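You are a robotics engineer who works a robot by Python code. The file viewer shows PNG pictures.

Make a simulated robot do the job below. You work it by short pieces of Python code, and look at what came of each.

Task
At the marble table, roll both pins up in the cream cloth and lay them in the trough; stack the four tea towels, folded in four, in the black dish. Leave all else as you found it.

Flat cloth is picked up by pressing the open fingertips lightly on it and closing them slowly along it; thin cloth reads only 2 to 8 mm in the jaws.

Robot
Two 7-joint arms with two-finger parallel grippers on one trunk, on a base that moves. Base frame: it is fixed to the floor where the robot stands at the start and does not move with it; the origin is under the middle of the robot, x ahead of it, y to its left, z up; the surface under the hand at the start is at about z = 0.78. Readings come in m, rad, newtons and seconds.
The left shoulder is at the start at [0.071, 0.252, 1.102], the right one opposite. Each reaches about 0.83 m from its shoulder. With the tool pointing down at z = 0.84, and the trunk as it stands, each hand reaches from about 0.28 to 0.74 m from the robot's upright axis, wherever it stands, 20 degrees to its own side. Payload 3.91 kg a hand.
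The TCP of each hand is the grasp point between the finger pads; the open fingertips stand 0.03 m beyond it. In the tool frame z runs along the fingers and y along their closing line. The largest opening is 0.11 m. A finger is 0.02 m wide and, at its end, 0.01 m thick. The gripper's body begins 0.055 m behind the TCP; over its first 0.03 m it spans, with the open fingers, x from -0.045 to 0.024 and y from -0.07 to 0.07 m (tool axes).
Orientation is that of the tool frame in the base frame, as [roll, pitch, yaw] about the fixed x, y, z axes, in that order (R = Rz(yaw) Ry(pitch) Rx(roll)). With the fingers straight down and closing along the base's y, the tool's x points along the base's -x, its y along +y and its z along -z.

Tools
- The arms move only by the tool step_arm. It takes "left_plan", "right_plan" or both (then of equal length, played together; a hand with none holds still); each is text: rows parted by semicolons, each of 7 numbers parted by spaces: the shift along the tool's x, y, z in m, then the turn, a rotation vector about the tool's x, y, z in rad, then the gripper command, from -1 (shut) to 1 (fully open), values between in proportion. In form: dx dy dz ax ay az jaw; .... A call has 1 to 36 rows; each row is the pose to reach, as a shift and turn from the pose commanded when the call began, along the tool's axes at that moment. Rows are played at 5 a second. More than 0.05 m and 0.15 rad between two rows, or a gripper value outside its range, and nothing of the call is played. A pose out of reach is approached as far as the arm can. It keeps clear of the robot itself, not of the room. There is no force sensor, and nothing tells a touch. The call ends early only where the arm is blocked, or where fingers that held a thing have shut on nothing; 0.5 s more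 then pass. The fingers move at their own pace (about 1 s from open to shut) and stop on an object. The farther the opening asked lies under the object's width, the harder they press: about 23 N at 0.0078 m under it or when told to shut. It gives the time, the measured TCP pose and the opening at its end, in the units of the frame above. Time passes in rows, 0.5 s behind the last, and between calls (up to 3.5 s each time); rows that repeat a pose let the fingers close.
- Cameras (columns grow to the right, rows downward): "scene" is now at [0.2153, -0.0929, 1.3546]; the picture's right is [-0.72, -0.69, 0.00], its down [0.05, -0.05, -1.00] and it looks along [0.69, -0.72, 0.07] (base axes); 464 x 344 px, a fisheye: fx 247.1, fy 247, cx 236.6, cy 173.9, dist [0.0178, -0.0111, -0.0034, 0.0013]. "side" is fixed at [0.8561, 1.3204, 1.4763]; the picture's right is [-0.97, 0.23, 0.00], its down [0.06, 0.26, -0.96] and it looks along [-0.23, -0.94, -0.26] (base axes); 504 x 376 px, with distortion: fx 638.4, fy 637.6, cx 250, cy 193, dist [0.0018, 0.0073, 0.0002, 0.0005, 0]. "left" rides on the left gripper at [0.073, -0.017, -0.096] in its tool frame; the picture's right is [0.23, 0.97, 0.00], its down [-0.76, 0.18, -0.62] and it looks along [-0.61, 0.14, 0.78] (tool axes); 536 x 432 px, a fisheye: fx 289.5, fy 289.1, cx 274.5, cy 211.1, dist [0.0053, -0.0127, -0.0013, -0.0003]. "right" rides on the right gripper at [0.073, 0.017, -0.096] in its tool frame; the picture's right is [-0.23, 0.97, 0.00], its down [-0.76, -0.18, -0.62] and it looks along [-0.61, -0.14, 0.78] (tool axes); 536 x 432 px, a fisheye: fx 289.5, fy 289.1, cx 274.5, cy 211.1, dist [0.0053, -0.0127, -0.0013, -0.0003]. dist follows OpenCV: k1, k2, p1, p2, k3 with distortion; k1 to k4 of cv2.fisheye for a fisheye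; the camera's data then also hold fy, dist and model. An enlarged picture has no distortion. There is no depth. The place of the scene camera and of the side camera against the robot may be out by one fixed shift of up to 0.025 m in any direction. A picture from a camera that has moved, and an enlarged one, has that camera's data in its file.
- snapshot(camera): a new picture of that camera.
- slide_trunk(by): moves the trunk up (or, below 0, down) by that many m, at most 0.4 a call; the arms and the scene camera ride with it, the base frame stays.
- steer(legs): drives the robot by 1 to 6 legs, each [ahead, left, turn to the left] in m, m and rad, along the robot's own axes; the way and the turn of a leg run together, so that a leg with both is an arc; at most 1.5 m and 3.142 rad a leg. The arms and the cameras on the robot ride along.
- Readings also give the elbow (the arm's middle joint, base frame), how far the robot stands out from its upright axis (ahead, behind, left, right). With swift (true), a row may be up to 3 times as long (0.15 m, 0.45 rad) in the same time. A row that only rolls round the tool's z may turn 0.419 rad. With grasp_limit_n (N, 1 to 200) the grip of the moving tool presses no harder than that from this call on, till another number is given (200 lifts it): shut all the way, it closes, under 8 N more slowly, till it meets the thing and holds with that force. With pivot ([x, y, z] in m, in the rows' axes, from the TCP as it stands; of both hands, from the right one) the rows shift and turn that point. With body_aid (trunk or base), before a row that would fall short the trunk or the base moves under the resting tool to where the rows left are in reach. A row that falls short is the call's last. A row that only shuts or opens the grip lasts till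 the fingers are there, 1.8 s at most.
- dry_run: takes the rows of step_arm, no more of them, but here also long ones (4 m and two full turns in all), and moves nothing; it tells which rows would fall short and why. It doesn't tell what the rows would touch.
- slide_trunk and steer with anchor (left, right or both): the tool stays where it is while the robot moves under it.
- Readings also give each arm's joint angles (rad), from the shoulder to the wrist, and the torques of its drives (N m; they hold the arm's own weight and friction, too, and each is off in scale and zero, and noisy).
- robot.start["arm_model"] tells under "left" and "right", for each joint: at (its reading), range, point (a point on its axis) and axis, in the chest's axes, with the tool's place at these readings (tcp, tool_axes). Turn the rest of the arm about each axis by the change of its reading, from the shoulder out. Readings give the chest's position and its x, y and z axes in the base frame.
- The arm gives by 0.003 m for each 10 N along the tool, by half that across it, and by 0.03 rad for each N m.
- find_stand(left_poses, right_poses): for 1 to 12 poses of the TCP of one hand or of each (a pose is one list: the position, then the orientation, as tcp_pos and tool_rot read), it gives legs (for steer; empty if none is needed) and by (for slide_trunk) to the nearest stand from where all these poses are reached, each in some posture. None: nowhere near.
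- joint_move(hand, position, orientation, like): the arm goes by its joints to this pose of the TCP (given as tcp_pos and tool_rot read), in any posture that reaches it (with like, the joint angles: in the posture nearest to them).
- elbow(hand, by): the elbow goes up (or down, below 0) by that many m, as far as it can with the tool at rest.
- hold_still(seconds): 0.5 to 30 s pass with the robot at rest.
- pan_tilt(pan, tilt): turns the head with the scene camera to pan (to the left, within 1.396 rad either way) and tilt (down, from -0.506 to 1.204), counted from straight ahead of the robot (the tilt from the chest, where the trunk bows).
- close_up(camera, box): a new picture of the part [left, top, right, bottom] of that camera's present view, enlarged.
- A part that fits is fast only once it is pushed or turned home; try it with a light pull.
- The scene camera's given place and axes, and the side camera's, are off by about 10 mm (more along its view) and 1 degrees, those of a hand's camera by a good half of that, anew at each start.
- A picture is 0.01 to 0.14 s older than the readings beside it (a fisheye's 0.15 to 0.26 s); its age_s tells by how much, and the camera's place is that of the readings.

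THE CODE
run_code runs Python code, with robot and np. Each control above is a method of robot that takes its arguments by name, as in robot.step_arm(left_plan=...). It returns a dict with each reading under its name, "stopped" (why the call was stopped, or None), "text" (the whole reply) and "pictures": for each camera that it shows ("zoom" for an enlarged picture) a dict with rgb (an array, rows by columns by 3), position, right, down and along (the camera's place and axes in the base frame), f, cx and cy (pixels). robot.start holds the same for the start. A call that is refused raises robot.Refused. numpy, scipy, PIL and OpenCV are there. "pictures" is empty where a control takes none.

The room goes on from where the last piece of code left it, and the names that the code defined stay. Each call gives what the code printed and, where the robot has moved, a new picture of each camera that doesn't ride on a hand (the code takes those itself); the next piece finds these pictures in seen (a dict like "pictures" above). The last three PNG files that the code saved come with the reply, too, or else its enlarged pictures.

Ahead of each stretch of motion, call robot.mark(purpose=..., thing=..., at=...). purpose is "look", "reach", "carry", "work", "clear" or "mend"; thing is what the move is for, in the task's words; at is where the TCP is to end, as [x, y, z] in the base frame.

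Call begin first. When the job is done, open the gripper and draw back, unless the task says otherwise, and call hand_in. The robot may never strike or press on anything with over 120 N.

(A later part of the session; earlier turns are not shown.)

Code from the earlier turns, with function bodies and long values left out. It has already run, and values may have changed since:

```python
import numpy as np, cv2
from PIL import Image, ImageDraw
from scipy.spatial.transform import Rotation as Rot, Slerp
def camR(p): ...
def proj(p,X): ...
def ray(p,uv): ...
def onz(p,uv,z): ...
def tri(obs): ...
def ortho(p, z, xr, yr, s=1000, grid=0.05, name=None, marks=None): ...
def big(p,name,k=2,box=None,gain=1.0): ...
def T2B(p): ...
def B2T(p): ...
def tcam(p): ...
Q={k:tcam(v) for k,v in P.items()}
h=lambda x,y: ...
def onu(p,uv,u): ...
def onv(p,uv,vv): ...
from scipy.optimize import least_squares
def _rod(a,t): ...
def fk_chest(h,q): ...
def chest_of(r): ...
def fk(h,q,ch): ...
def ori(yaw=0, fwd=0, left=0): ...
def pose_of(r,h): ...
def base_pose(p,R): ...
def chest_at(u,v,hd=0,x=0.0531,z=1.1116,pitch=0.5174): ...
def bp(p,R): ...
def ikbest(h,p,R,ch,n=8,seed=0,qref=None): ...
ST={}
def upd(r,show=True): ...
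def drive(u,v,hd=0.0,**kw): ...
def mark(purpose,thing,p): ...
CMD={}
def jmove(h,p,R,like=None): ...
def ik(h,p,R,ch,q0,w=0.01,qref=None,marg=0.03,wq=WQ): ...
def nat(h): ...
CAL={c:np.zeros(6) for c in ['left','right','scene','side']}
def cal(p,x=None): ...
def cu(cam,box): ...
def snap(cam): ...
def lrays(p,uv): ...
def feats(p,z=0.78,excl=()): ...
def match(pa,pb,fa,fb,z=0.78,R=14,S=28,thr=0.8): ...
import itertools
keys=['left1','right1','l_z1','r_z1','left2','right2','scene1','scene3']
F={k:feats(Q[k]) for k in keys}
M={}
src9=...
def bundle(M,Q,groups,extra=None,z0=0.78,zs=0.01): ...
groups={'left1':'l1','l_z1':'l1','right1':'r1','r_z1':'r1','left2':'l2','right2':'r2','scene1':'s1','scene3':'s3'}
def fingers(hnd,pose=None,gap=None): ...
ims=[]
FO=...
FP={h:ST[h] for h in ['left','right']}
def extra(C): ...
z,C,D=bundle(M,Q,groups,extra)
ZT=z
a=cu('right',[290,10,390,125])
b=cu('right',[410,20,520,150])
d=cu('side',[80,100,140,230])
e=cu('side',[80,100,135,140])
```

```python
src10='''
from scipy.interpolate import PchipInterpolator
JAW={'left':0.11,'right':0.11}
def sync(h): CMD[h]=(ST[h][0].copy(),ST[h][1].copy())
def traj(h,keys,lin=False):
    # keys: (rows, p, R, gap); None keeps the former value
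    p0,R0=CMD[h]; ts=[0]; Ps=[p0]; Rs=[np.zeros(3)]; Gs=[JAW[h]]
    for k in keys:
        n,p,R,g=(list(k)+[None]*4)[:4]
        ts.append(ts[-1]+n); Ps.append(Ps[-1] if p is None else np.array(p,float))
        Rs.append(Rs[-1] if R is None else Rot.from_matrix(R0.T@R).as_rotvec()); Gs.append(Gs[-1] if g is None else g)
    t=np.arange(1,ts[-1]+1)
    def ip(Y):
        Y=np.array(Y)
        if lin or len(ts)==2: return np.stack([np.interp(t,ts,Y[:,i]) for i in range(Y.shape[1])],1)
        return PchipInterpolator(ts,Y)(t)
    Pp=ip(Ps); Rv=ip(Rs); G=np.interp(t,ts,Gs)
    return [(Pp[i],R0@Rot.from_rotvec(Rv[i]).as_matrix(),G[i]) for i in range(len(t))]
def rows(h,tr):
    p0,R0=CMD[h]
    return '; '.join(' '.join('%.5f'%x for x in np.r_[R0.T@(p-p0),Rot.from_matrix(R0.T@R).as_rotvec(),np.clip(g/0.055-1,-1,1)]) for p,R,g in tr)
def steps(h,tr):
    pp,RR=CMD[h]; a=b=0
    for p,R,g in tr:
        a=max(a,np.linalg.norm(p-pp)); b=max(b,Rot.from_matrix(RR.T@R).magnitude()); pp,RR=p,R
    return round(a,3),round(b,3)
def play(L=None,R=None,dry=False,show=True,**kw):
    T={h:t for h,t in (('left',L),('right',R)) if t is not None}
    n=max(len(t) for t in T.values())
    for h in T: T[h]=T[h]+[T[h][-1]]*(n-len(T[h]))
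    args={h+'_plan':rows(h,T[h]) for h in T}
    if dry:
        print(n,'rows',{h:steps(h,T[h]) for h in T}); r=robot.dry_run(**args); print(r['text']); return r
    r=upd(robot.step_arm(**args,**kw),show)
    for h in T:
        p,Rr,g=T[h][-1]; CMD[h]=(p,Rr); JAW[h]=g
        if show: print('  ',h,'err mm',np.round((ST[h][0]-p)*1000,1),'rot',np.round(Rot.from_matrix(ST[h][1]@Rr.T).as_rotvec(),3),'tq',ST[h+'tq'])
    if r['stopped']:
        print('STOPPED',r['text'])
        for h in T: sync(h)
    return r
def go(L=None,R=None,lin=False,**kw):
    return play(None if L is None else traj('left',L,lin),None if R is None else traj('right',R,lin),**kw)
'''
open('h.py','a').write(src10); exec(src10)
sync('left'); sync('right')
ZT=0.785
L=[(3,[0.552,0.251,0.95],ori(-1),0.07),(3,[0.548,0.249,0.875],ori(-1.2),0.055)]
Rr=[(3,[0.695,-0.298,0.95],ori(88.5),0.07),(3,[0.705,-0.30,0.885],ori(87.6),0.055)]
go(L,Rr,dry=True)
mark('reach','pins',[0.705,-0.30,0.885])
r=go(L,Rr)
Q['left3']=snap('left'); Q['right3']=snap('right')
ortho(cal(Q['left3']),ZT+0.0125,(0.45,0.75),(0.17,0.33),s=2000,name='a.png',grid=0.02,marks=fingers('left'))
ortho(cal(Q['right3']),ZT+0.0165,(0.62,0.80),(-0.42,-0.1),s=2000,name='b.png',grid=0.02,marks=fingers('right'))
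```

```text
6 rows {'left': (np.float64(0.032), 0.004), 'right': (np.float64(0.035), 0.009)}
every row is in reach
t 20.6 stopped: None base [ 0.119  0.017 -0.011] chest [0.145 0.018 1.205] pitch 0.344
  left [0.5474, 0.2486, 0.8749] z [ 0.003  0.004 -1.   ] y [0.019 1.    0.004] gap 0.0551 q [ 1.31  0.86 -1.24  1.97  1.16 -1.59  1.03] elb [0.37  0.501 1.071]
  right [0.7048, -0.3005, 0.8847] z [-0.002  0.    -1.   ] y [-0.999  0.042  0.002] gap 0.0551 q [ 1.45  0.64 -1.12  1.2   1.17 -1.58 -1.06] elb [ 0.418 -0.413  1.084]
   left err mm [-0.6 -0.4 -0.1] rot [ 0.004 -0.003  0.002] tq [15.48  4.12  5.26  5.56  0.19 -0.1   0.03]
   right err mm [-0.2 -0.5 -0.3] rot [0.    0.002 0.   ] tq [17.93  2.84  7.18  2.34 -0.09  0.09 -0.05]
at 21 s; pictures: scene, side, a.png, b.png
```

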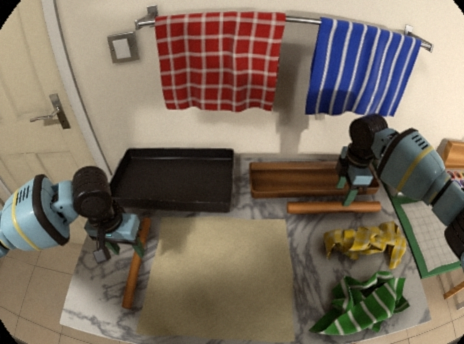

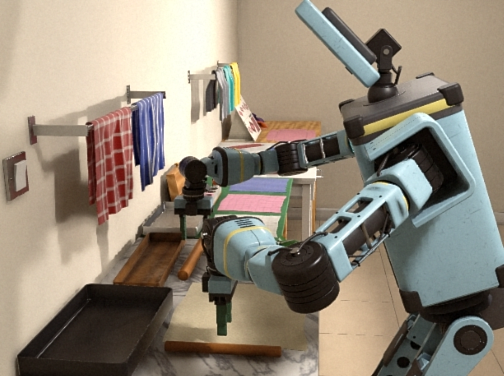

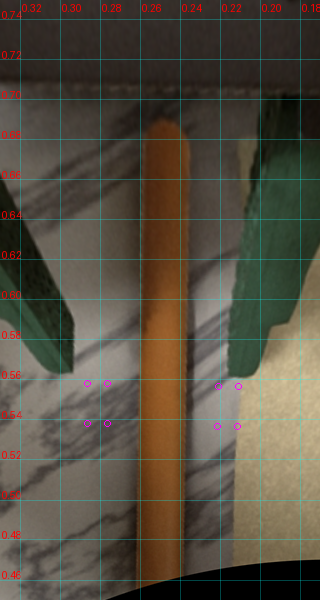

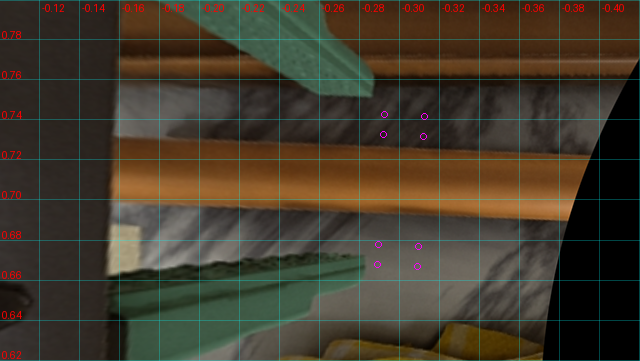

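```python
mark('reach','pins',[0.7085,-0.301,0.821])
L=[(3,[0.548,0.2485,0.820],ori(-1.2),0.055),(1,None,None,0.0)]
Rr=[(3,[0.7085,-0.301,0.821],ori(87.8),0.055),(1,None,None,0.0)]
r=go(L,Rr)
```

```text
t 22.3 stopped: None base [ 0.119  0.017 -0.011] chest [0.145 0.018 1.205] pitch 0.344
  left [0.5481, 0.2483, 0.8201] z [ 0.003  0.004 -1.   ] y [0.019 1.    0.004] gap 0.0234 q [ 1.24  0.83 -1.3   1.88  1.07 -1.48  1.01] elb [0.367 0.494 1.052]
  right [0.7086, -0.3007, 0.8208] z [-0.002  0.    -1.   ] y [-0.999  0.042  0.002] gap 0.0335 q [ 1.38  0.57 -1.14  1.06  1.13 -1.46 -1.13] elb [ 0.419 -0.394  1.059]
   left err mm [ 0.1 -0.2  0.1] rot [ 0.004 -0.003  0.002] tq [15.07  3.49  4.92  6.28  0.23 -0.15  0.02]
   right err mm [ 0.1  0.3 -0.2] rot [ 0.     0.002 -0.003] tq [18.93  2.71  6.56  2.4  -0.01 -0.01 -0.03]
at 22 s; pictures: scene, side
```

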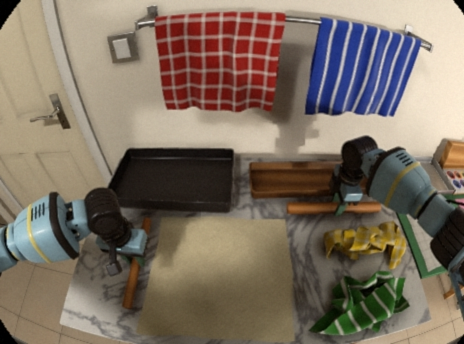

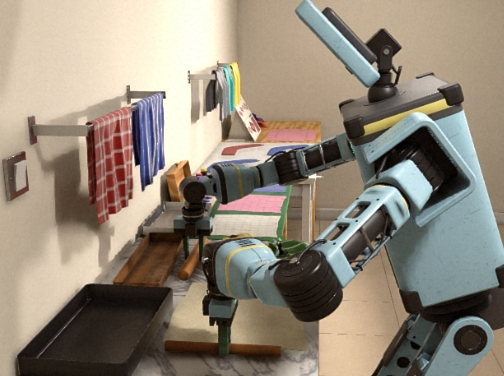

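```python
Rr=[(3,[0.703,-0.29,0.885],ori(87.8)),(4,[0.66,-0.15,0.90],ori(88)),(5,[0.586,0.028,0.86],ori(88.4)),(4,[0.582,0.038,0.8235],ori(88.4)),(1,[0.582,0.038,0.8225])]
L=[(4,[0.535,0.26,0.90],ori(-8)),(6,[0.50,0.28,0.925],ori(-50)),(7,[0.49,0.27,0.92],ori(-91.6))]
go(L,Rr,dry=True)
mark('carry','thick pin',[0.582,0.038,0.8225])
r=go(L,Rr)
Q['right4']=snap('right')
big(Q['right4'],'a.png',1.3)
ortho(cal(cu('scene',[120,190,320,344])),ZT,(0.33,0.75),(-0.2,0.3),s=1500,name='b.png')
```

```text
17 rows {'left': (np.float64(0.026), 0.147), 'right': (np.float64(0.05), 0.002)}
every row is in reach
t 26.1 stopped: None base [ 0.119  0.017 -0.011] chest [0.144 0.018 1.206] pitch 0.343
  left [0.4901, 0.2699, 0.9198] z [ 0.004 -0.    -1.   ] y [ 1.    -0.031  0.004] gap 0.0234 q [ 1.4   1.04 -1.29  2.23  1.27 -1.59 -0.44] elb [0.341 0.541 1.112]
  right [0.5825, 0.0383, 0.8224] z [-0.004 -0.002 -1.   ] y [-1.     0.027  0.004] gap 0.0335 q [ 1.32  0.08 -1.32  1.35  0.95 -1.61 -0.37] elb [ 0.441 -0.236  1.018]
   left err mm [ 0.1 -0.1 -0.2] rot [-0.    -0.004 -0.003] tq [12.84  3.3   4.86  4.82  0.08 -0.14  0.07]
   right err mm [ 0.5  0.3 -0.1] rot [-0.002  0.004  0.001] tq [17.38 -3.05  7.39  4.06  0.03  0.06 -0.05]
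at 26 s; pictures: scene, side, a.png, b.png
```

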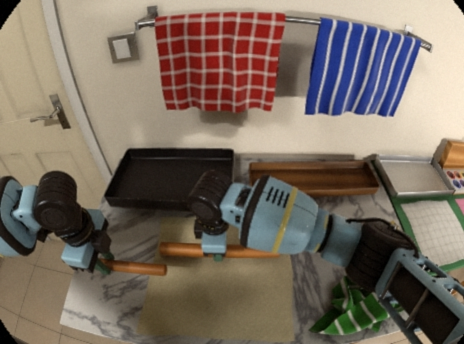

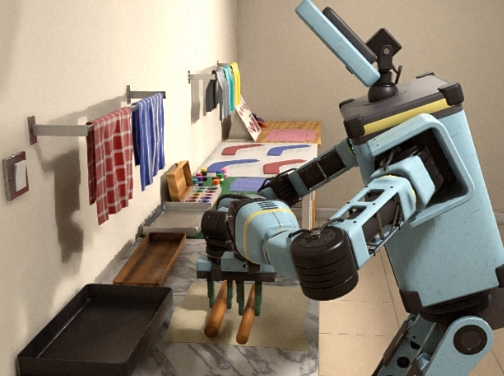

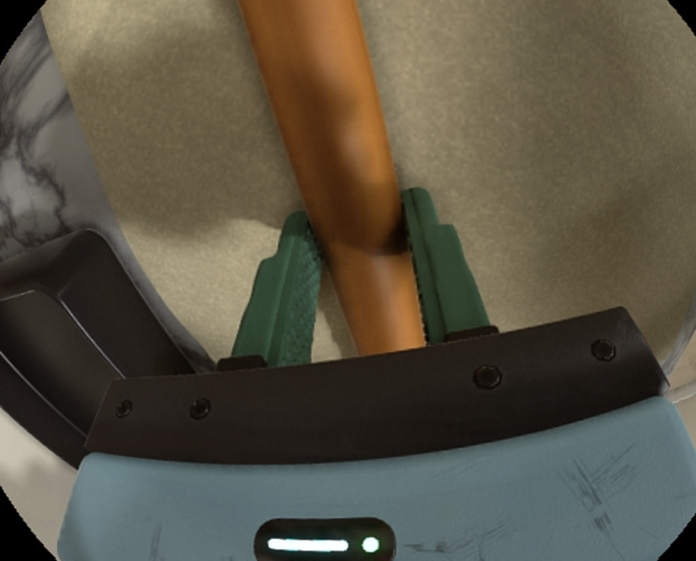

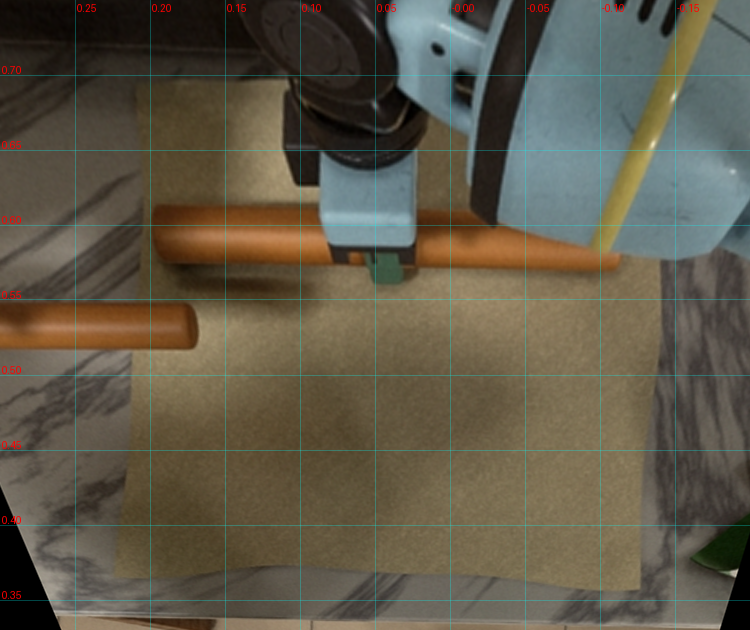

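```python
a=cu('side',[180,285,265,350]); big(a,'a.png',1.6)
```

```text
at 26 s; pictures: a.png
```

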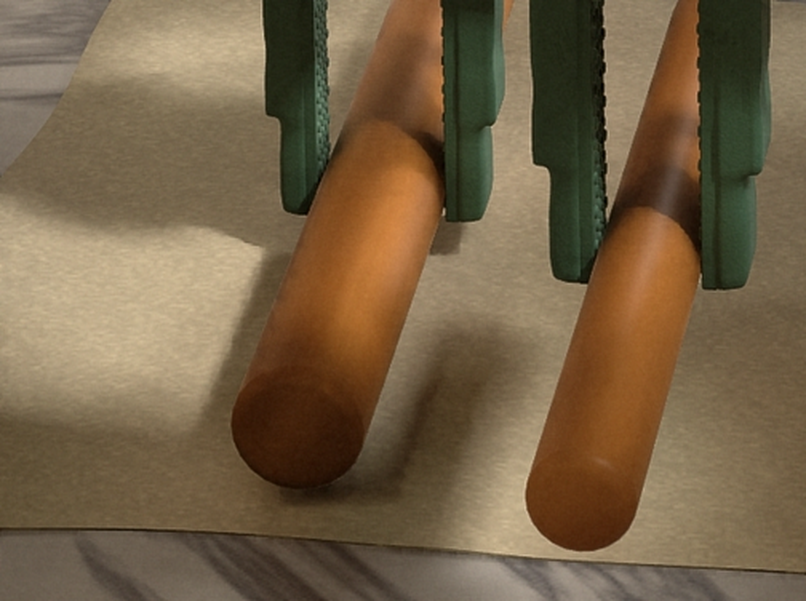

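```python
mark('carry','thick pin',[0.582,0.033,0.821])
r=go(None,[(1,[0.582,0.033,0.8225]),(2,[0.582,0.033,0.821]),(1,None,None,0.032),(2,None,None,0.047)],show=False)
print(ST['right'][0],ST['rightgap'])
mark('carry','thin pin',[0.541,0.034,0.822])
Rr=[(3,[0.584,0.028,0.88],None,0.047),(5,[0.65,-0.11,0.90],None,0.045),(3,[0.66,-0.12,0.89])]
L=[(4,[0.495,0.26,0.915]),(7,[0.53,0.05,0.865]),(4,[0.5405,0.034,0.826]),(2,[0.541,0.034,0.8215])]
r=go(L,Rr)
a=cu('side',[180,285,265,350]); big(a,'a.png',1.2)
big(snap('left'),'b.png',1.3)
```

```text
[0.582 0.033 0.821] 0.0468
t 31.3 stopped: None base [ 0.119  0.017 -0.011] chest [0.145 0.018 1.205] pitch 0.345
  left [0.5411, 0.0342, 0.8216] z [-0.002 -0.002 -1.   ] y [ 1.    -0.028 -0.002] gap 0.0234 q [ 1.38  0.28 -1.47  1.64  1.05 -1.55 -0.24] elb [0.45  0.329 1.032]
  right [0.6604, -0.1198, 0.8898] z [-0.002  0.    -1.   ] y [-1.     0.027  0.002] gap 0.0468 q [ 1.43  0.4  -1.18  1.41  1.1  -1.68 -0.66] elb [ 0.446 -0.342  1.061]
   left err mm [0.1 0.2 0.1] rot [-0.002  0.002 -0.   ] tq [18.25 -2.7   5.21  6.37  0.09 -0.1  -0.01]
   right err mm [ 0.4  0.2 -0.2] rot [0.    0.002 0.001] tq [18.16  0.45  7.49  3.04 -0.02  0.    0.  ]
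at 31 s; pictures: scene, side, a.png, b.png
```

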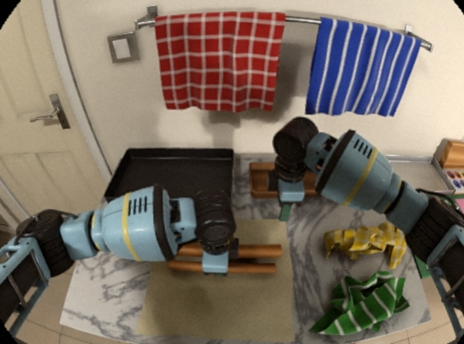

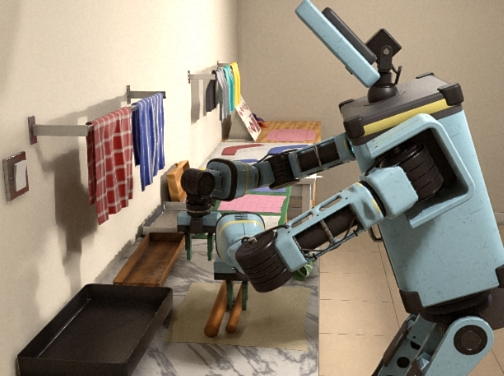

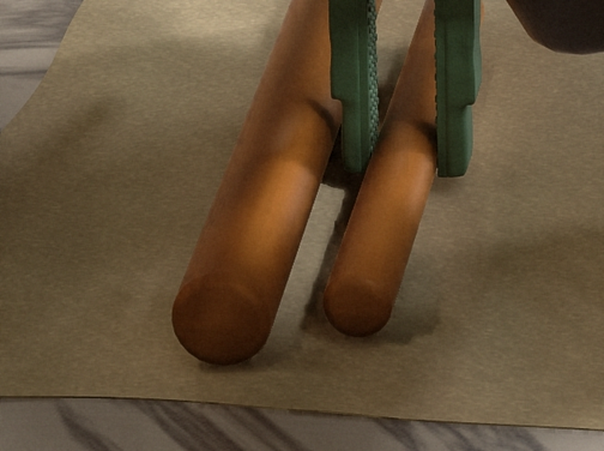

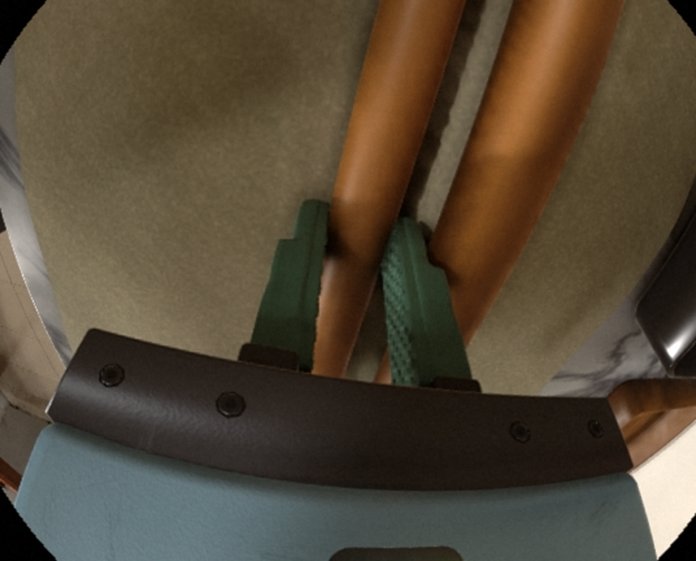

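```python
mark('clear','thin pin',[0.541,0.036,0.87])
r=go([(1,[0.541,0.034,0.820]),(1,None,None,0.022),(2,[0.5405,0.034,0.820],None,0.030)],None,show=False)
mark('reach','cream cloth',[0.6635,0.133,0.84])
L=[(3,[0.541,0.036,0.868],None,0.030),(4,[0.63,0.115,0.88],None,0.045),(3,[0.6635,0.133,0.84])]
Rr=[(3,None),(4,[0.658,-0.08,0.87],None,0.045),(3,[0.6575,-0.067,0.84])]
r=go(L,Rr)
Q['left5']=snap('left'); Q['right5']=snap('right')
ia=ortho(cal(Q['left5']),ZT+0.001,(0.5,0.76),(0.0,0.24),s=2200,grid=0.02,marks=fingers('left'))
ib=ortho(cal(Q['right5']),ZT+0.001,(0.5,0.76),(-0.17,0.07),s=2200,grid=0.02,marks=fingers('right'))
Image.fromarray(np.hstack([np.array(ia),np.array(ib)])).save('a.png')
```

```text
t 35.3 stopped: None base [ 0.119  0.017 -0.011] chest [0.145 0.018 1.206] pitch 0.344
  left [0.6637, 0.1335, 0.8398] z [ 0.002 -0.003 -1.   ] y [ 1.    -0.027  0.002] gap 0.0452 q [ 1.47  0.38 -1.37  1.32  1.17 -1.49 -0.67] elb [0.458 0.362 1.066]
  right [0.6578, -0.0672, 0.8395] z [-0.002  0.    -1.   ] y [-1.     0.027  0.002] gap 0.0468 q [ 1.4   0.26 -1.25  1.27  1.04 -1.58 -0.63] elb [ 0.45  -0.295  1.044]
   left err mm [ 0.2  0.5 -0.2] rot [-0.003 -0.002  0.001] tq [21.06  0.14  4.86  5.41  0.07 -0.08  0.07]
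   right err mm [ 0.3 -0.2 -0.5] rot [0.    0.002 0.001] tq [18.09 -0.55  7.09  3.59 -0.09  0.11 -0.05]
at 35 s; pictures: scene, side, a.png
```

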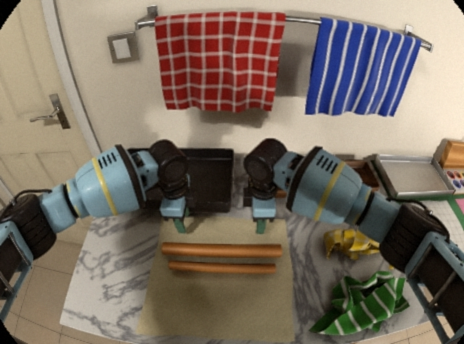

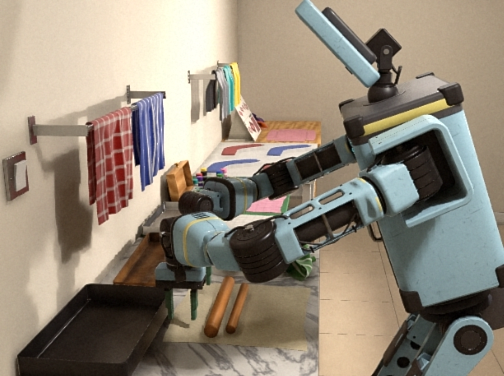

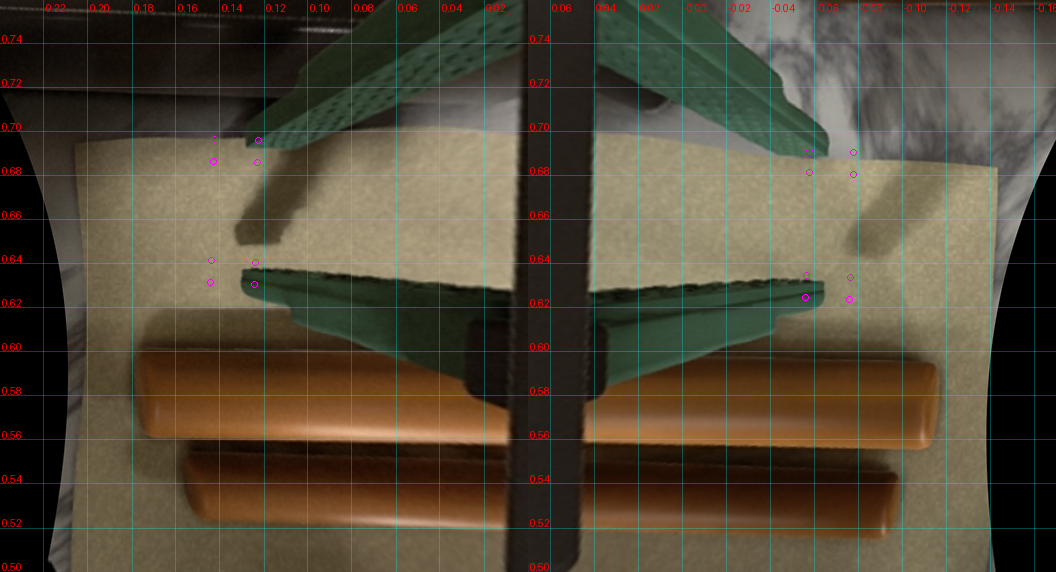

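```python
new=['left3','right3','right4','left5','right5']
for k in new: F[k]=feats(Q[k]); groups[k]=k[0]+k[-1]
for k in keys: F[k]=feats(Q[k])
keys2=keys+new
M={}
for a,b in itertools.combinations(keys2,2):
    m=match(Q[a],Q[b],F[a],F[b],S=16)
    if m is not None and len(m[0])>=5: M[a,b]=m
print({k:sum(len(v[0]) for kk,v in M.items() if k in kk) for k in keys2})
z,C,D=bundle(M,Q,groups,extra)
for k,v in {**C,**D}.items(): print(k,np.round(v*1000,1))
```

```text
{'left1': 780, 'right1': 709, 'l_z1': 824, 'r_z1': 337, 'left2': 582, 'right2': 331, 'scene1': 605, 'scene3': 843, 'left3': 302, 'right3': 187, 'right4': 35, 'left5': 0, 'right5': 47}
z 0.7811633483464542 +- 0.001169565013002256 median err 0.0008826312685465
left [-2.3 -0.   6.9 -0.3 -3.6  4.1]
right [-1.5 -1.8 -1.6 -1.8  1.   0.5]
scene [-2.6 -0.3 -0.2 17.9  7.5 -7.2]
l1 [-1.7 -3.7 -0.4  2.   1.1 -1.6]
l2 [ 3.9  0.6 -5.  -2.1 -1.9 -1.4]
l3 [ 3.6  4.8 -6.3 -2.  -1.4  0.1]
l5 [-0. -0. -0.  0.  0.  0.]
r1 [ 0.1 -5.7 -7.  -0.2 -2.1 -1.7]
r2 [ 0.3 -2.3  4.1  0.8  1.1  0.2]
r3 [ 0.  -1.7  3.1  0.1  1.5  2.6]
r4 [-2.  -2.4  0.8  1.9  0.2  1.8]
r5 [ 0.3  2.5 -7.7  2.4  2.6  0.1]
s1 [ 0.3 -0.7  0.7 -1.3  1.3  2.5]
s3 [-0.2  0.8 -0.6 -0.4 -2.  -2.6]
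at 35 s; pictures: none, as the robot has not moved
```

```python
for c in C: CAL[c]=C[c]
ZT=0.781
src11='''
def dforce(h,tq0):
    p,R,pts,axs=fk(h,ST[h+'q'],ST['ch'])
    Jv=np.cross(axs,p-pts)
    return -np.linalg.lstsq(Jv[:4],(ST[h+'tq']-tq0)[:4],rcond=None)[0]
def tqs(): return {h:ST[h+'tq'].copy() for h in ['left','right']}
def showf(t0): print('force',{h:np.round(dforce(h,t0[h]),1) for h in t0})
'''
open('h.py','a').write(src11); exec(src11)
t0=tqs()
mark('reach','cream cloth',[0.6645,0.133,0.811])
r=go([(2,[0.6645,0.133,0.817]),(2,[0.6645,0.133,0.811])],[(2,[0.655,-0.067,0.817]),(2,[0.655,-0.067,0.811])])
showf(t0)
a=cu('side',[150,275,235,340]); big(a,'a.png',1.4)
```

```text
t 36.6 stopped: None base [ 0.119  0.017 -0.011] chest [0.143 0.018 1.206] pitch 0.343
  left [0.6649, 0.1327, 0.8151] z [ 0.007 -0.003 -1.   ] y [ 1.    -0.028  0.007] gap 0.045 q [ 1.44  0.36 -1.38  1.26  1.14 -1.44 -0.69] elb [0.456 0.355 1.055]
  right [0.6544, -0.0668, 0.8113] z [-0.001  0.    -1.   ] y [-1.     0.026  0.001] gap 0.0429 q [ 1.36  0.25 -1.26  1.23  1.01 -1.52 -0.65] elb [ 0.444 -0.29   1.032]
   left err mm [ 0.4 -0.3  4.1] rot [-0.003 -0.007 -0.   ] tq [17.44 -0.41  3.43  3.6   0.18  0.02 -0.05]
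   right err mm [-0.6  0.2  0.3] rot [0.    0.001 0.002] tq [16.85 -0.19  6.37  3.28 -0.11 -0.14  0.02]
force {'left': array([-8.1,  3.9, 13. ]), 'right': array([1. , 0.6, 1.8])}
at 37 s; pictures: scene, side, a.png
```

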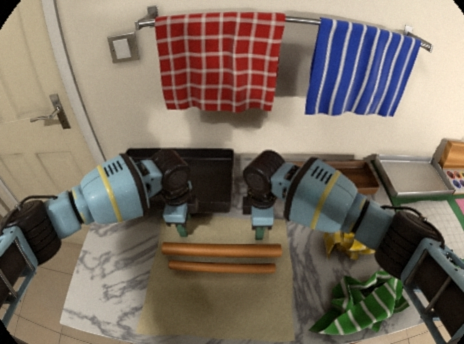

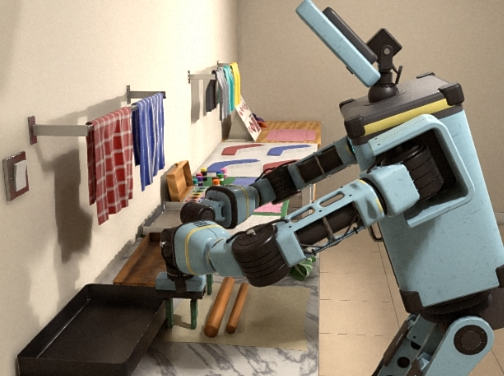

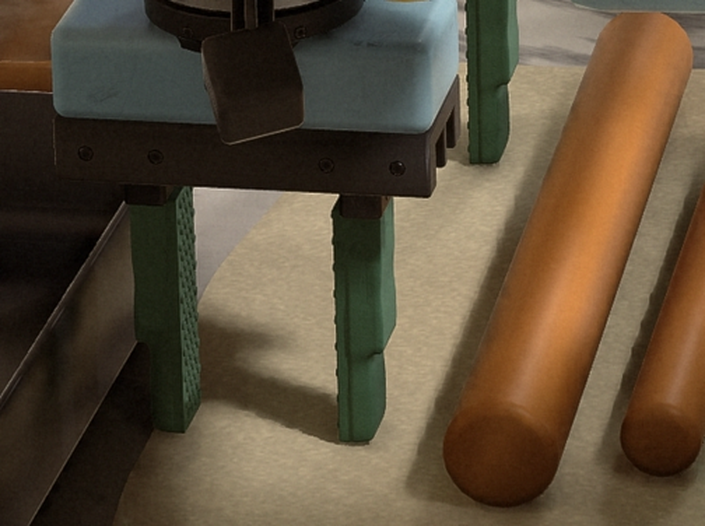

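```python
mark('work','cream cloth',[0.645,0.133,0.8138])
L=[(1,[0.6645,0.133,0.8138],None,0.045),(7,[0.649,0.1334,0.8138],None,0.014),(1,[0.645,0.1335,0.8138],None,0.0),(2,)]
Rr=[(1,[0.655,-0.067,0.8095],None,0.043),(7,[0.6405,-0.0666,0.8095],None,0.014),(1,[0.6365,-0.0665,0.8095],None,0.0),(2,)]
r=go(L,Rr,lin=True); showf(t0)
a=cu('side',[150,275,235,340]); big(a,'a.png',1.4)
Image.fromarray(np.hstack([cu('left',[170,90,370,290])['rgb'],cu('right',[180,90,380,290])['rgb']])).save('b.png')
```

```text
t 38.9 stopped: None base [ 0.119  0.017 -0.011] chest [0.144 0.018 1.206] pitch 0.342
  left [0.6446, 0.1334, 0.815] z [ 0.002 -0.002 -1.   ] y [ 1.    -0.028  0.002] gap 0.0021 q [ 1.43  0.4  -1.41  1.37  1.14 -1.44 -0.63] elb [0.451 0.368 1.055]
  right [0.6372, -0.0662, 0.8113] z [ 0.004  0.005 -1.   ] y [-1.     0.026 -0.004] gap 0.0021 q [ 1.33  0.28 -1.27  1.32  1.   -1.53 -0.59] elb [ 0.438 -0.302  1.026]
   left err mm [-0.4 -0.1  1.2] rot [-0.002 -0.002 -0.   ] tq [18.95  0.29  4.37  4.05  0.2  -0.31 -0.03]
   right err mm [0.7 0.3 1.8] rot [ 0.005 -0.004  0.002] tq [15.16 -0.19  5.64  2.75  0.13 -0.23  0.  ]
force {'left': array([-4.9,  1.7,  7.7]), 'right': array([ 0.3, -0.3,  5.8])}
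at 39 s; pictures: scene, side, a.png, b.png
```

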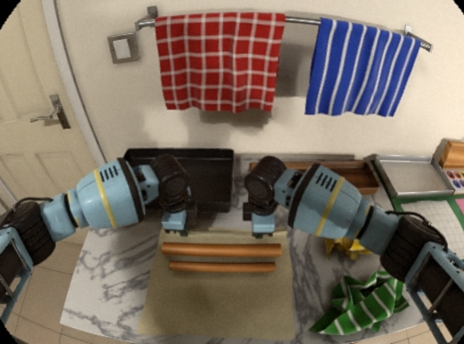

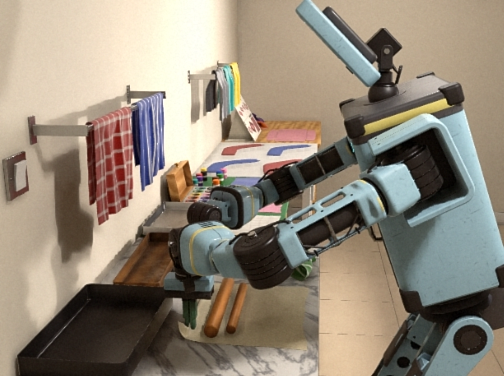

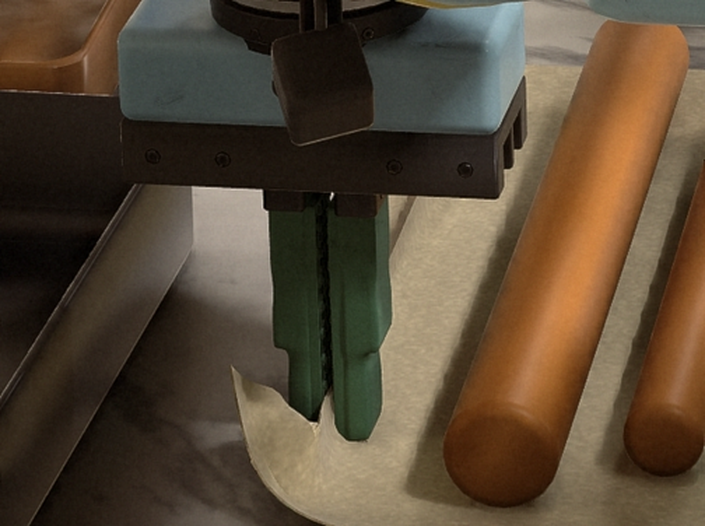

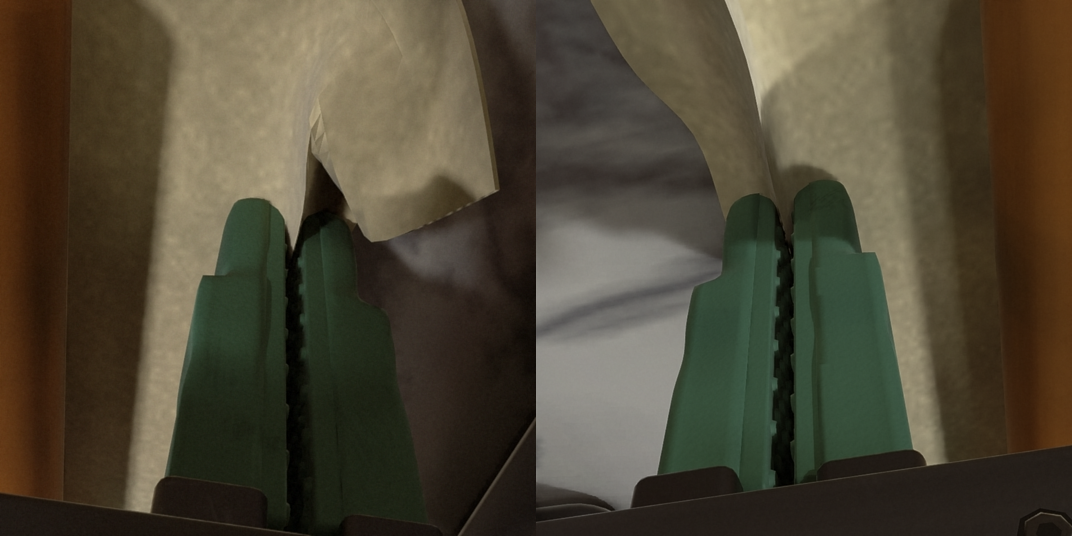

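```python
src12='''
def tipk(n,tip,R,g=None):
    return (n,np.array(tip,float)-0.03*R[:,2],R,g)
'''
open('h.py','a').write(src12); exec(src12)
ZH={'left':0.7835,'right':0.780}   # table height as each arm reckons it
YW={'left':-91.6,'right':88.4}
def flap(h,cu_,v,K): return [tipk(n,[cu_+du,v,ZH[h]+dz],ori(YW[h],th)) for n,du,dz,th in K]
K=[(3,0.052,0.025,8),(3,0.030,0.046,20),(4,0.0,0.047,32),(5,-0.020,0.045,40)]
L=flap('left',0.584,0.1335,K); Rr=flap('right',0.578,-0.0665,K)
go(L,Rr,dry=True)
mark('work','cream cloth',L[-1][1])
r=go(L,Rr)
a=cu('side',[170,275,265,345]); big(a,'a.png',1.4)
ortho(cal(cu('scene',[120,190,320,344])),ZT,(0.33,0.75),(-0.2,0.3),s=1500,name='b.png')
```

```text
15 rows {'left': (np.float64(0.013), 0.075), 'right': (np.float64(0.013), 0.075)}
every row is in reach
t 42.3 stopped: None base [ 0.119  0.017 -0.011] chest [0.144 0.018 1.206] pitch 0.341
  left [0.5446, 0.1334, 0.8517] z [ 0.64   0.003 -0.768] y [ 0.768 -0.03   0.64 ] gap 0.0021 q [ 1.29  0.63 -1.62  2.16  0.23 -1.54  0.01] elb [0.4   0.439 1.032]
  right [0.5384, -0.0662, 0.8478] z [ 0.64   0.001 -0.768] y [-0.768  0.026 -0.64 ] gap 0.0021 q [ 1.18  0.51 -1.52  2.11  0.17 -1.59 -0.02] elb [ 0.386 -0.374  0.997]
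   left err mm [-0.1 -0.1  0.2] rot [0.003 0.003 0.   ] tq [14.5   0.38  4.55  6.85 -0.36 -0.12 -0.04]
   right err mm [-0.3  0.3 -0.2] rot [-0.001  0.003  0.002] tq [11.96  0.56  6.51  4.5  -0.64 -0.03 -0.02]
at 42 s; pictures: scene, side, a.png, b.png
```

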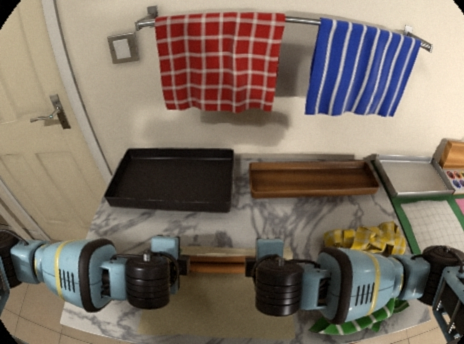

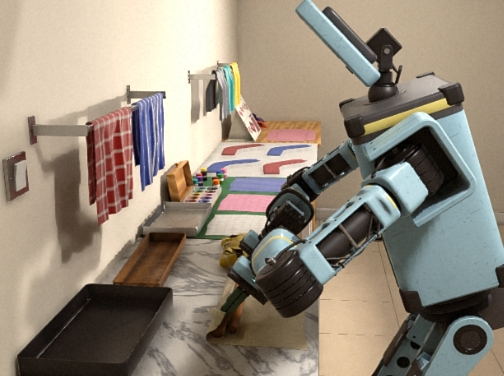

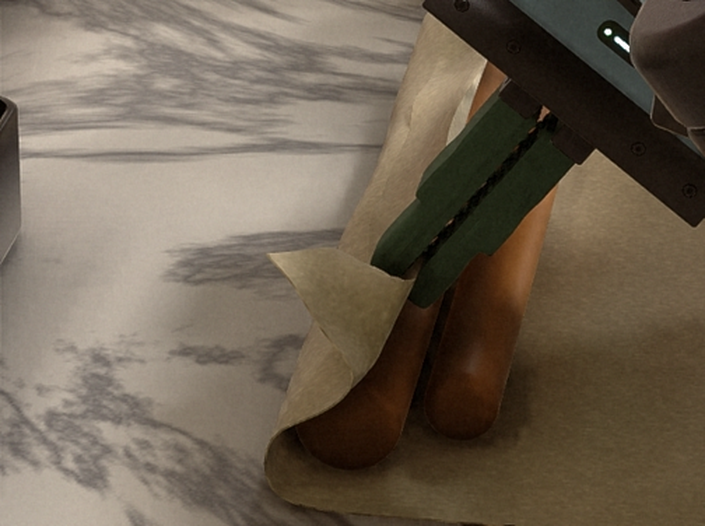

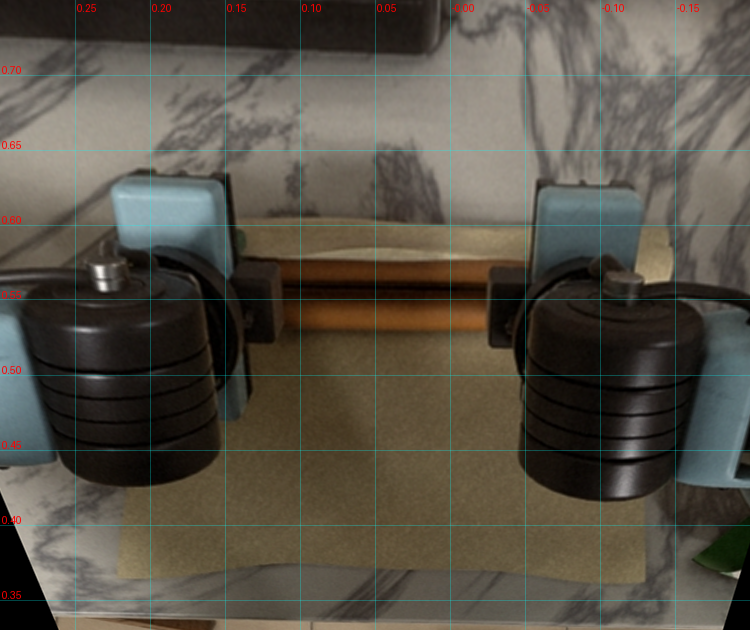

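```python
Q['left6']=snap('left'); Q['right6']=snap('right')
Image.fromarray(np.hstack([Q['left6']['rgb'],Q['right6']['rgb']])).resize((1400,564),Image.LANCZOS).save('a.png')
a=cu('scene',[175,235,265,290]); big(a,'b.png',1.6)
```

```text
at 42 s; pictures: a.png, b.png
```

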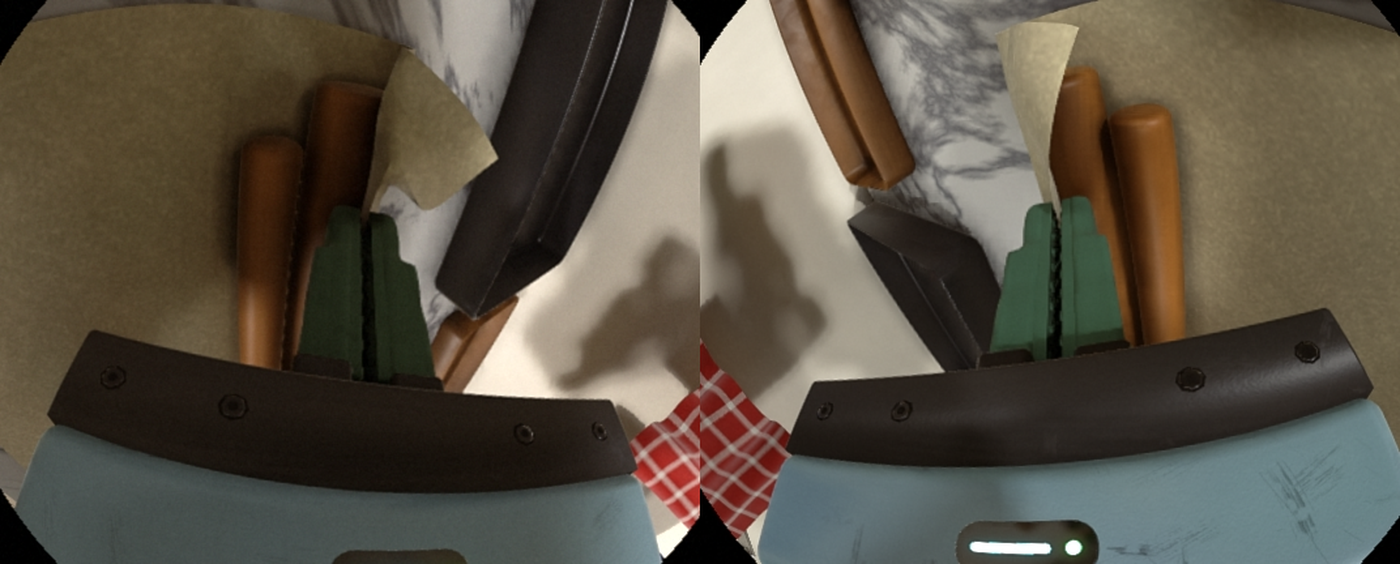

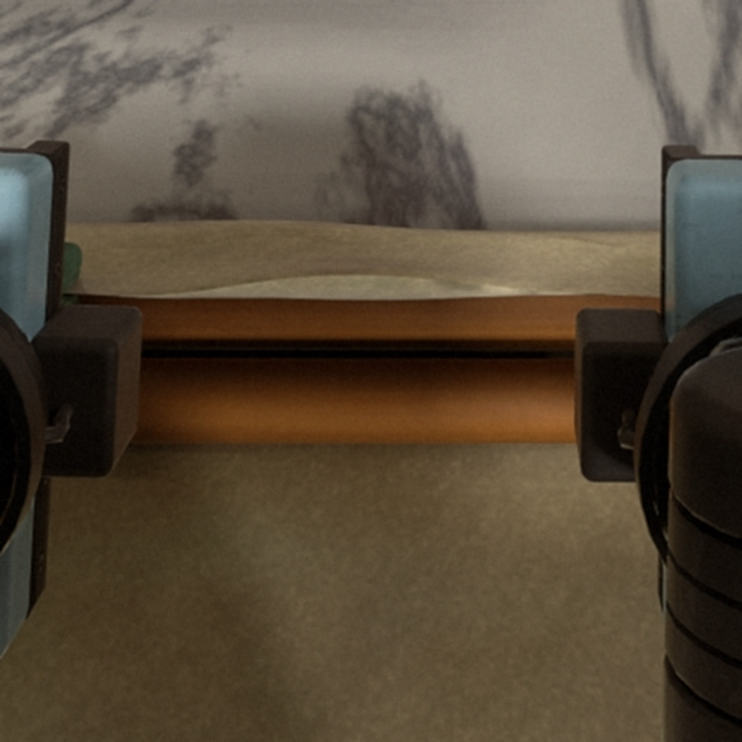

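```python
K=[(5,-0.040,0.040,52)]
L=flap('left',0.584,0.1335,K); Rr=flap('right',0.578,-0.0665,K)
mark('work','cream cloth',L[-1][1])
r=go(L,Rr,show=False); print(r['stopped'],ST['leftgap'],ST['rightgap'])
a=cu('side',[170,275,265,345])
p,R=CMD['right']
up=-R[:,1] if R[2,1]<0 else R[:,1]
r=go(None,[(1,p+up*0.005,None,0.013),(3,p+up*0.012,None,0.03)],lin=True)
b=cu('side',[170,275,265,345])
Image.fromarray(np.hstack([a['rgb'],b['rgb']])).save('a.png')
Image.fromarray(np.hstack([snap('left')['rgb'],snap('right')['rgb']])).resize((1400,564),Image.LANCZOS).save('b.png')
```

```text
None 0.0021 0.0021
t 45.3 stopped: None base [ 0.119  0.017 -0.011] chest [0.144 0.018 1.206] pitch 0.342
  left [0.5204, 0.133, 0.8424] z [ 0.785  0.001 -0.619] y [ 0.619 -0.027  0.785] gap 0.0021 q [ 1.2   0.62 -1.73  2.2  -0.13 -1.6   0.11] elb [0.383 0.437 1.009]
  right [0.5214, -0.0672, 0.8474] z [ 0.791 -0.002 -0.612] y [-0.612  0.031 -0.79 ] gap 0.0304 q [ 1.12  0.52 -1.62  2.15 -0.16 -1.63  0.06] elb [ 0.371 -0.374  0.981]
   right err mm [-0.4 -0.4 -0.5] rot [ 0.001 -0.004 -0.003] tq [11.03  0.04  5.93  5.04 -0.73 -0.01 -0.05]
at 45 s; pictures: scene, side, a.png, b.png
```

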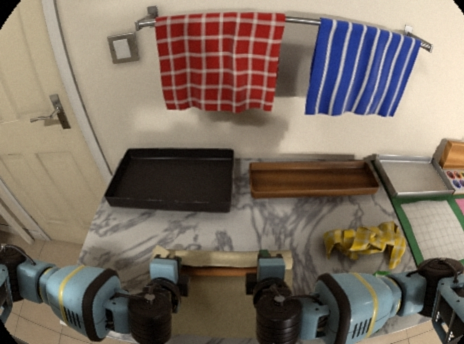

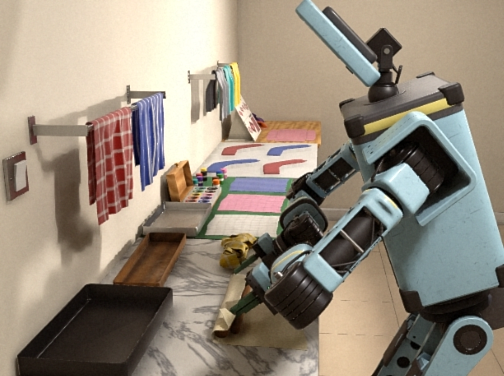

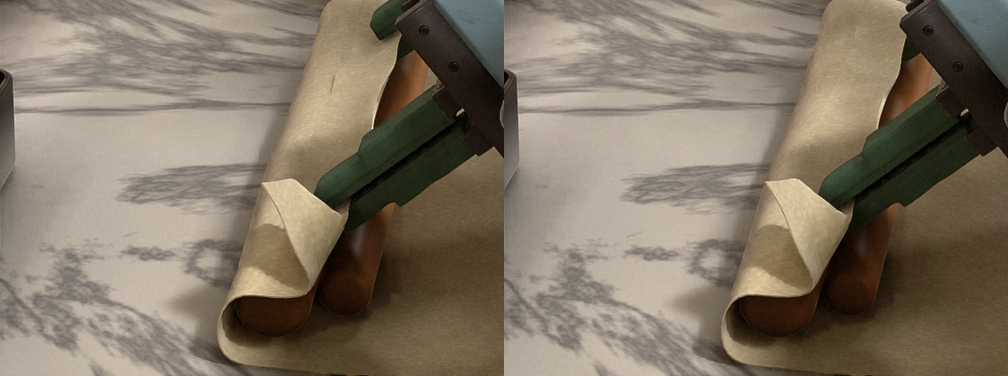

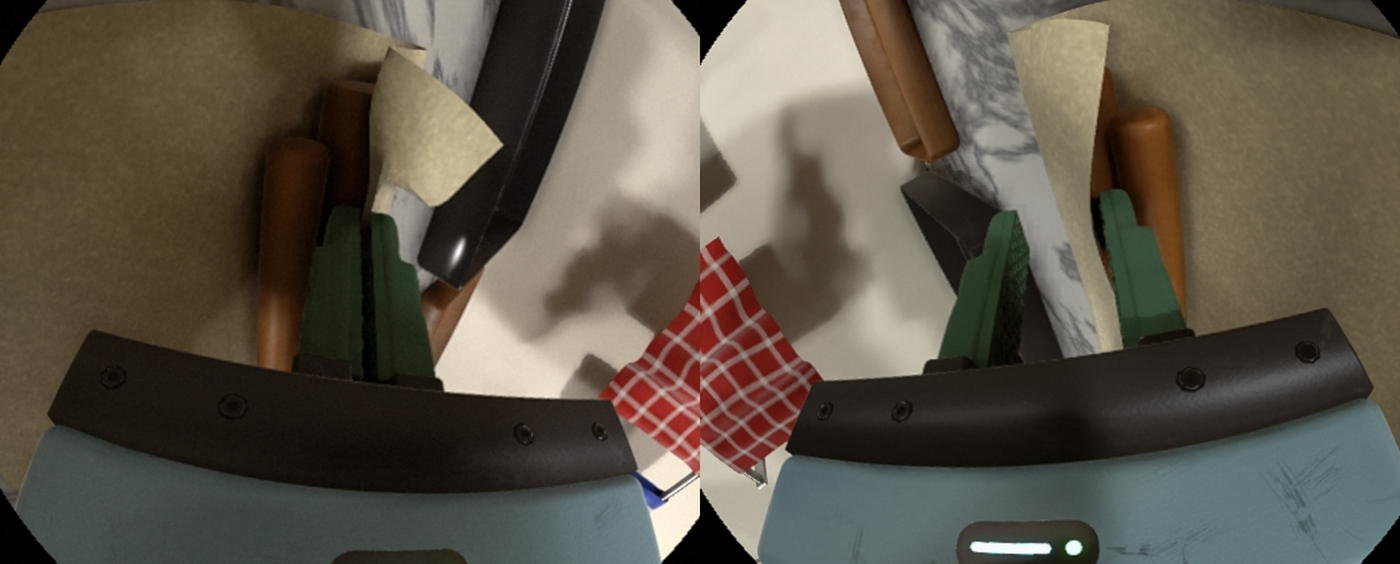

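```python
Image.fromarray(np.hstack([cu('right',[225,0,345,120])['rgb'],cu('right',[250,130,390,270])['rgb']])).save('a.png')
Image.fromarray(np.hstack([cu('scene',[175,235,255,295])['rgb'],cu('scene',[245,235,305,295])['rgb']])).save('b.png')
big(cu('side',[215,270,265,310]),'c.png',1.5)
```

```text
at 45 s; pictures: a.png, b.png, c.png
```

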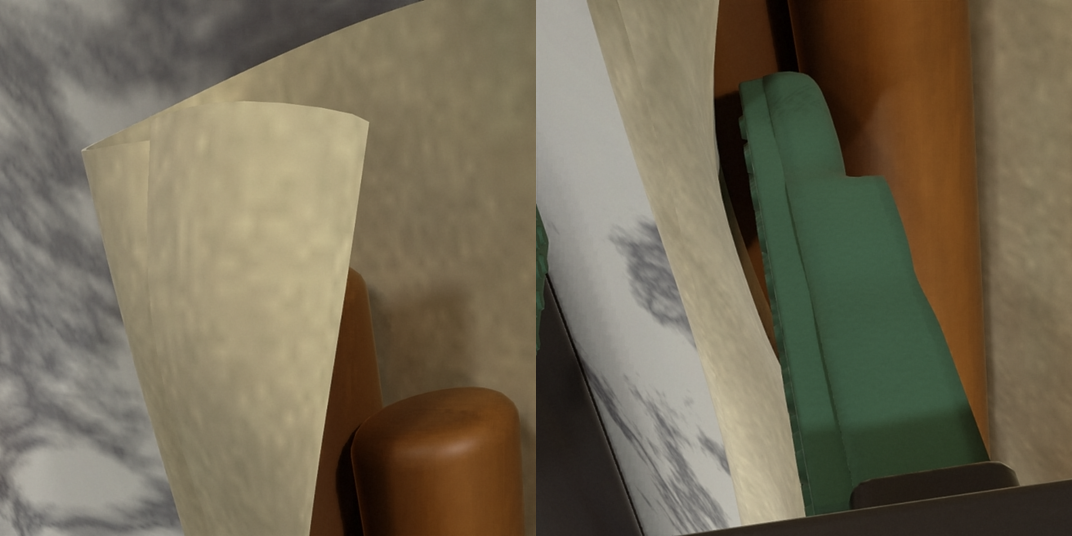

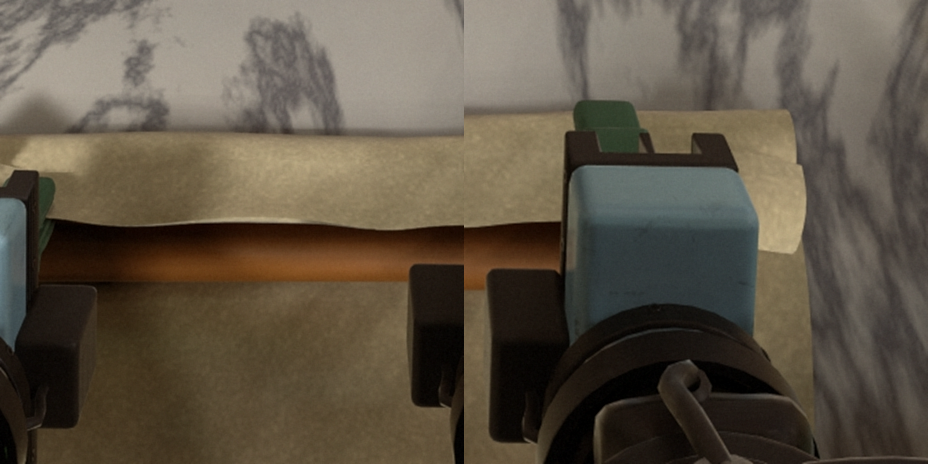

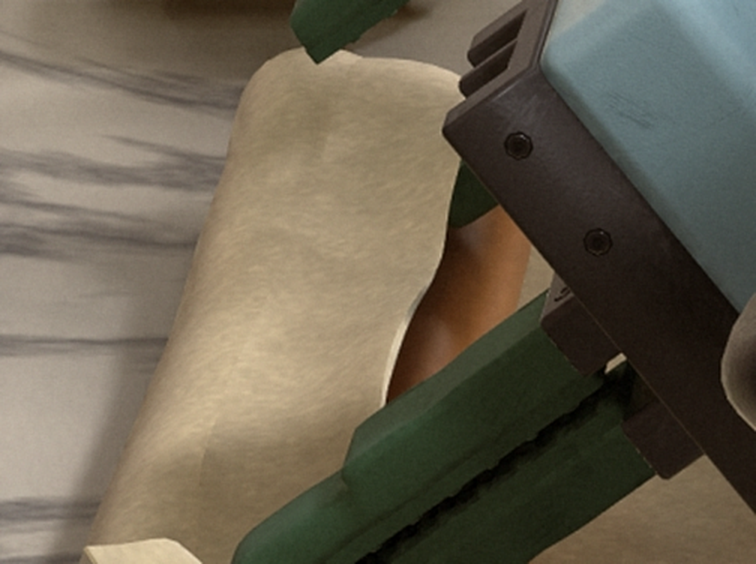

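```python
mark('clear','cream cloth',CMD['left'][0]+[0.007,0,0.01])
p,R=CMD['left']
up=-R[:,1] if R[2,1]<0 else R[:,1]
r=go([(1,p+up*0.005,None,0.013),(3,p+up*0.014,None,0.034)],None,lin=True)
a=cu('side',[195,290,265,345]); big(a,'a.png',1.6)
Image.fromarray(np.hstack([cu('left',[210,10,410,230])['rgb'],cu('right',[200,0,400,230])['rgb']])).save('b.png')
```

```text
t 46.6 stopped: None base [ 0.119  0.017 -0.011] chest [0.144 0.018 1.206] pitch 0.342
  left [0.5294, 0.133, 0.8531] z [ 0.789  0.001 -0.614] y [ 0.614 -0.028  0.789] gap 0.0341 q [ 1.24  0.62 -1.72  2.21 -0.1  -1.6   0.1 ] elb [0.39  0.438 1.016]
  right [0.5214, -0.067, 0.8474] z [ 0.791 -0.002 -0.612] y [-0.612  0.032 -0.79 ] gap 0.0304 q [ 1.12  0.52 -1.62  2.15 -0.16 -1.63  0.06] elb [ 0.371 -0.374  0.981]
   left err mm [ 0.5 -0.1  0.1] rot [ 0.001 -0.002  0.001] tq [13.42  0.54  4.02  7.71 -0.48 -0.14 -0.06]
at 47 s; pictures: scene, side, a.png, b.png
```

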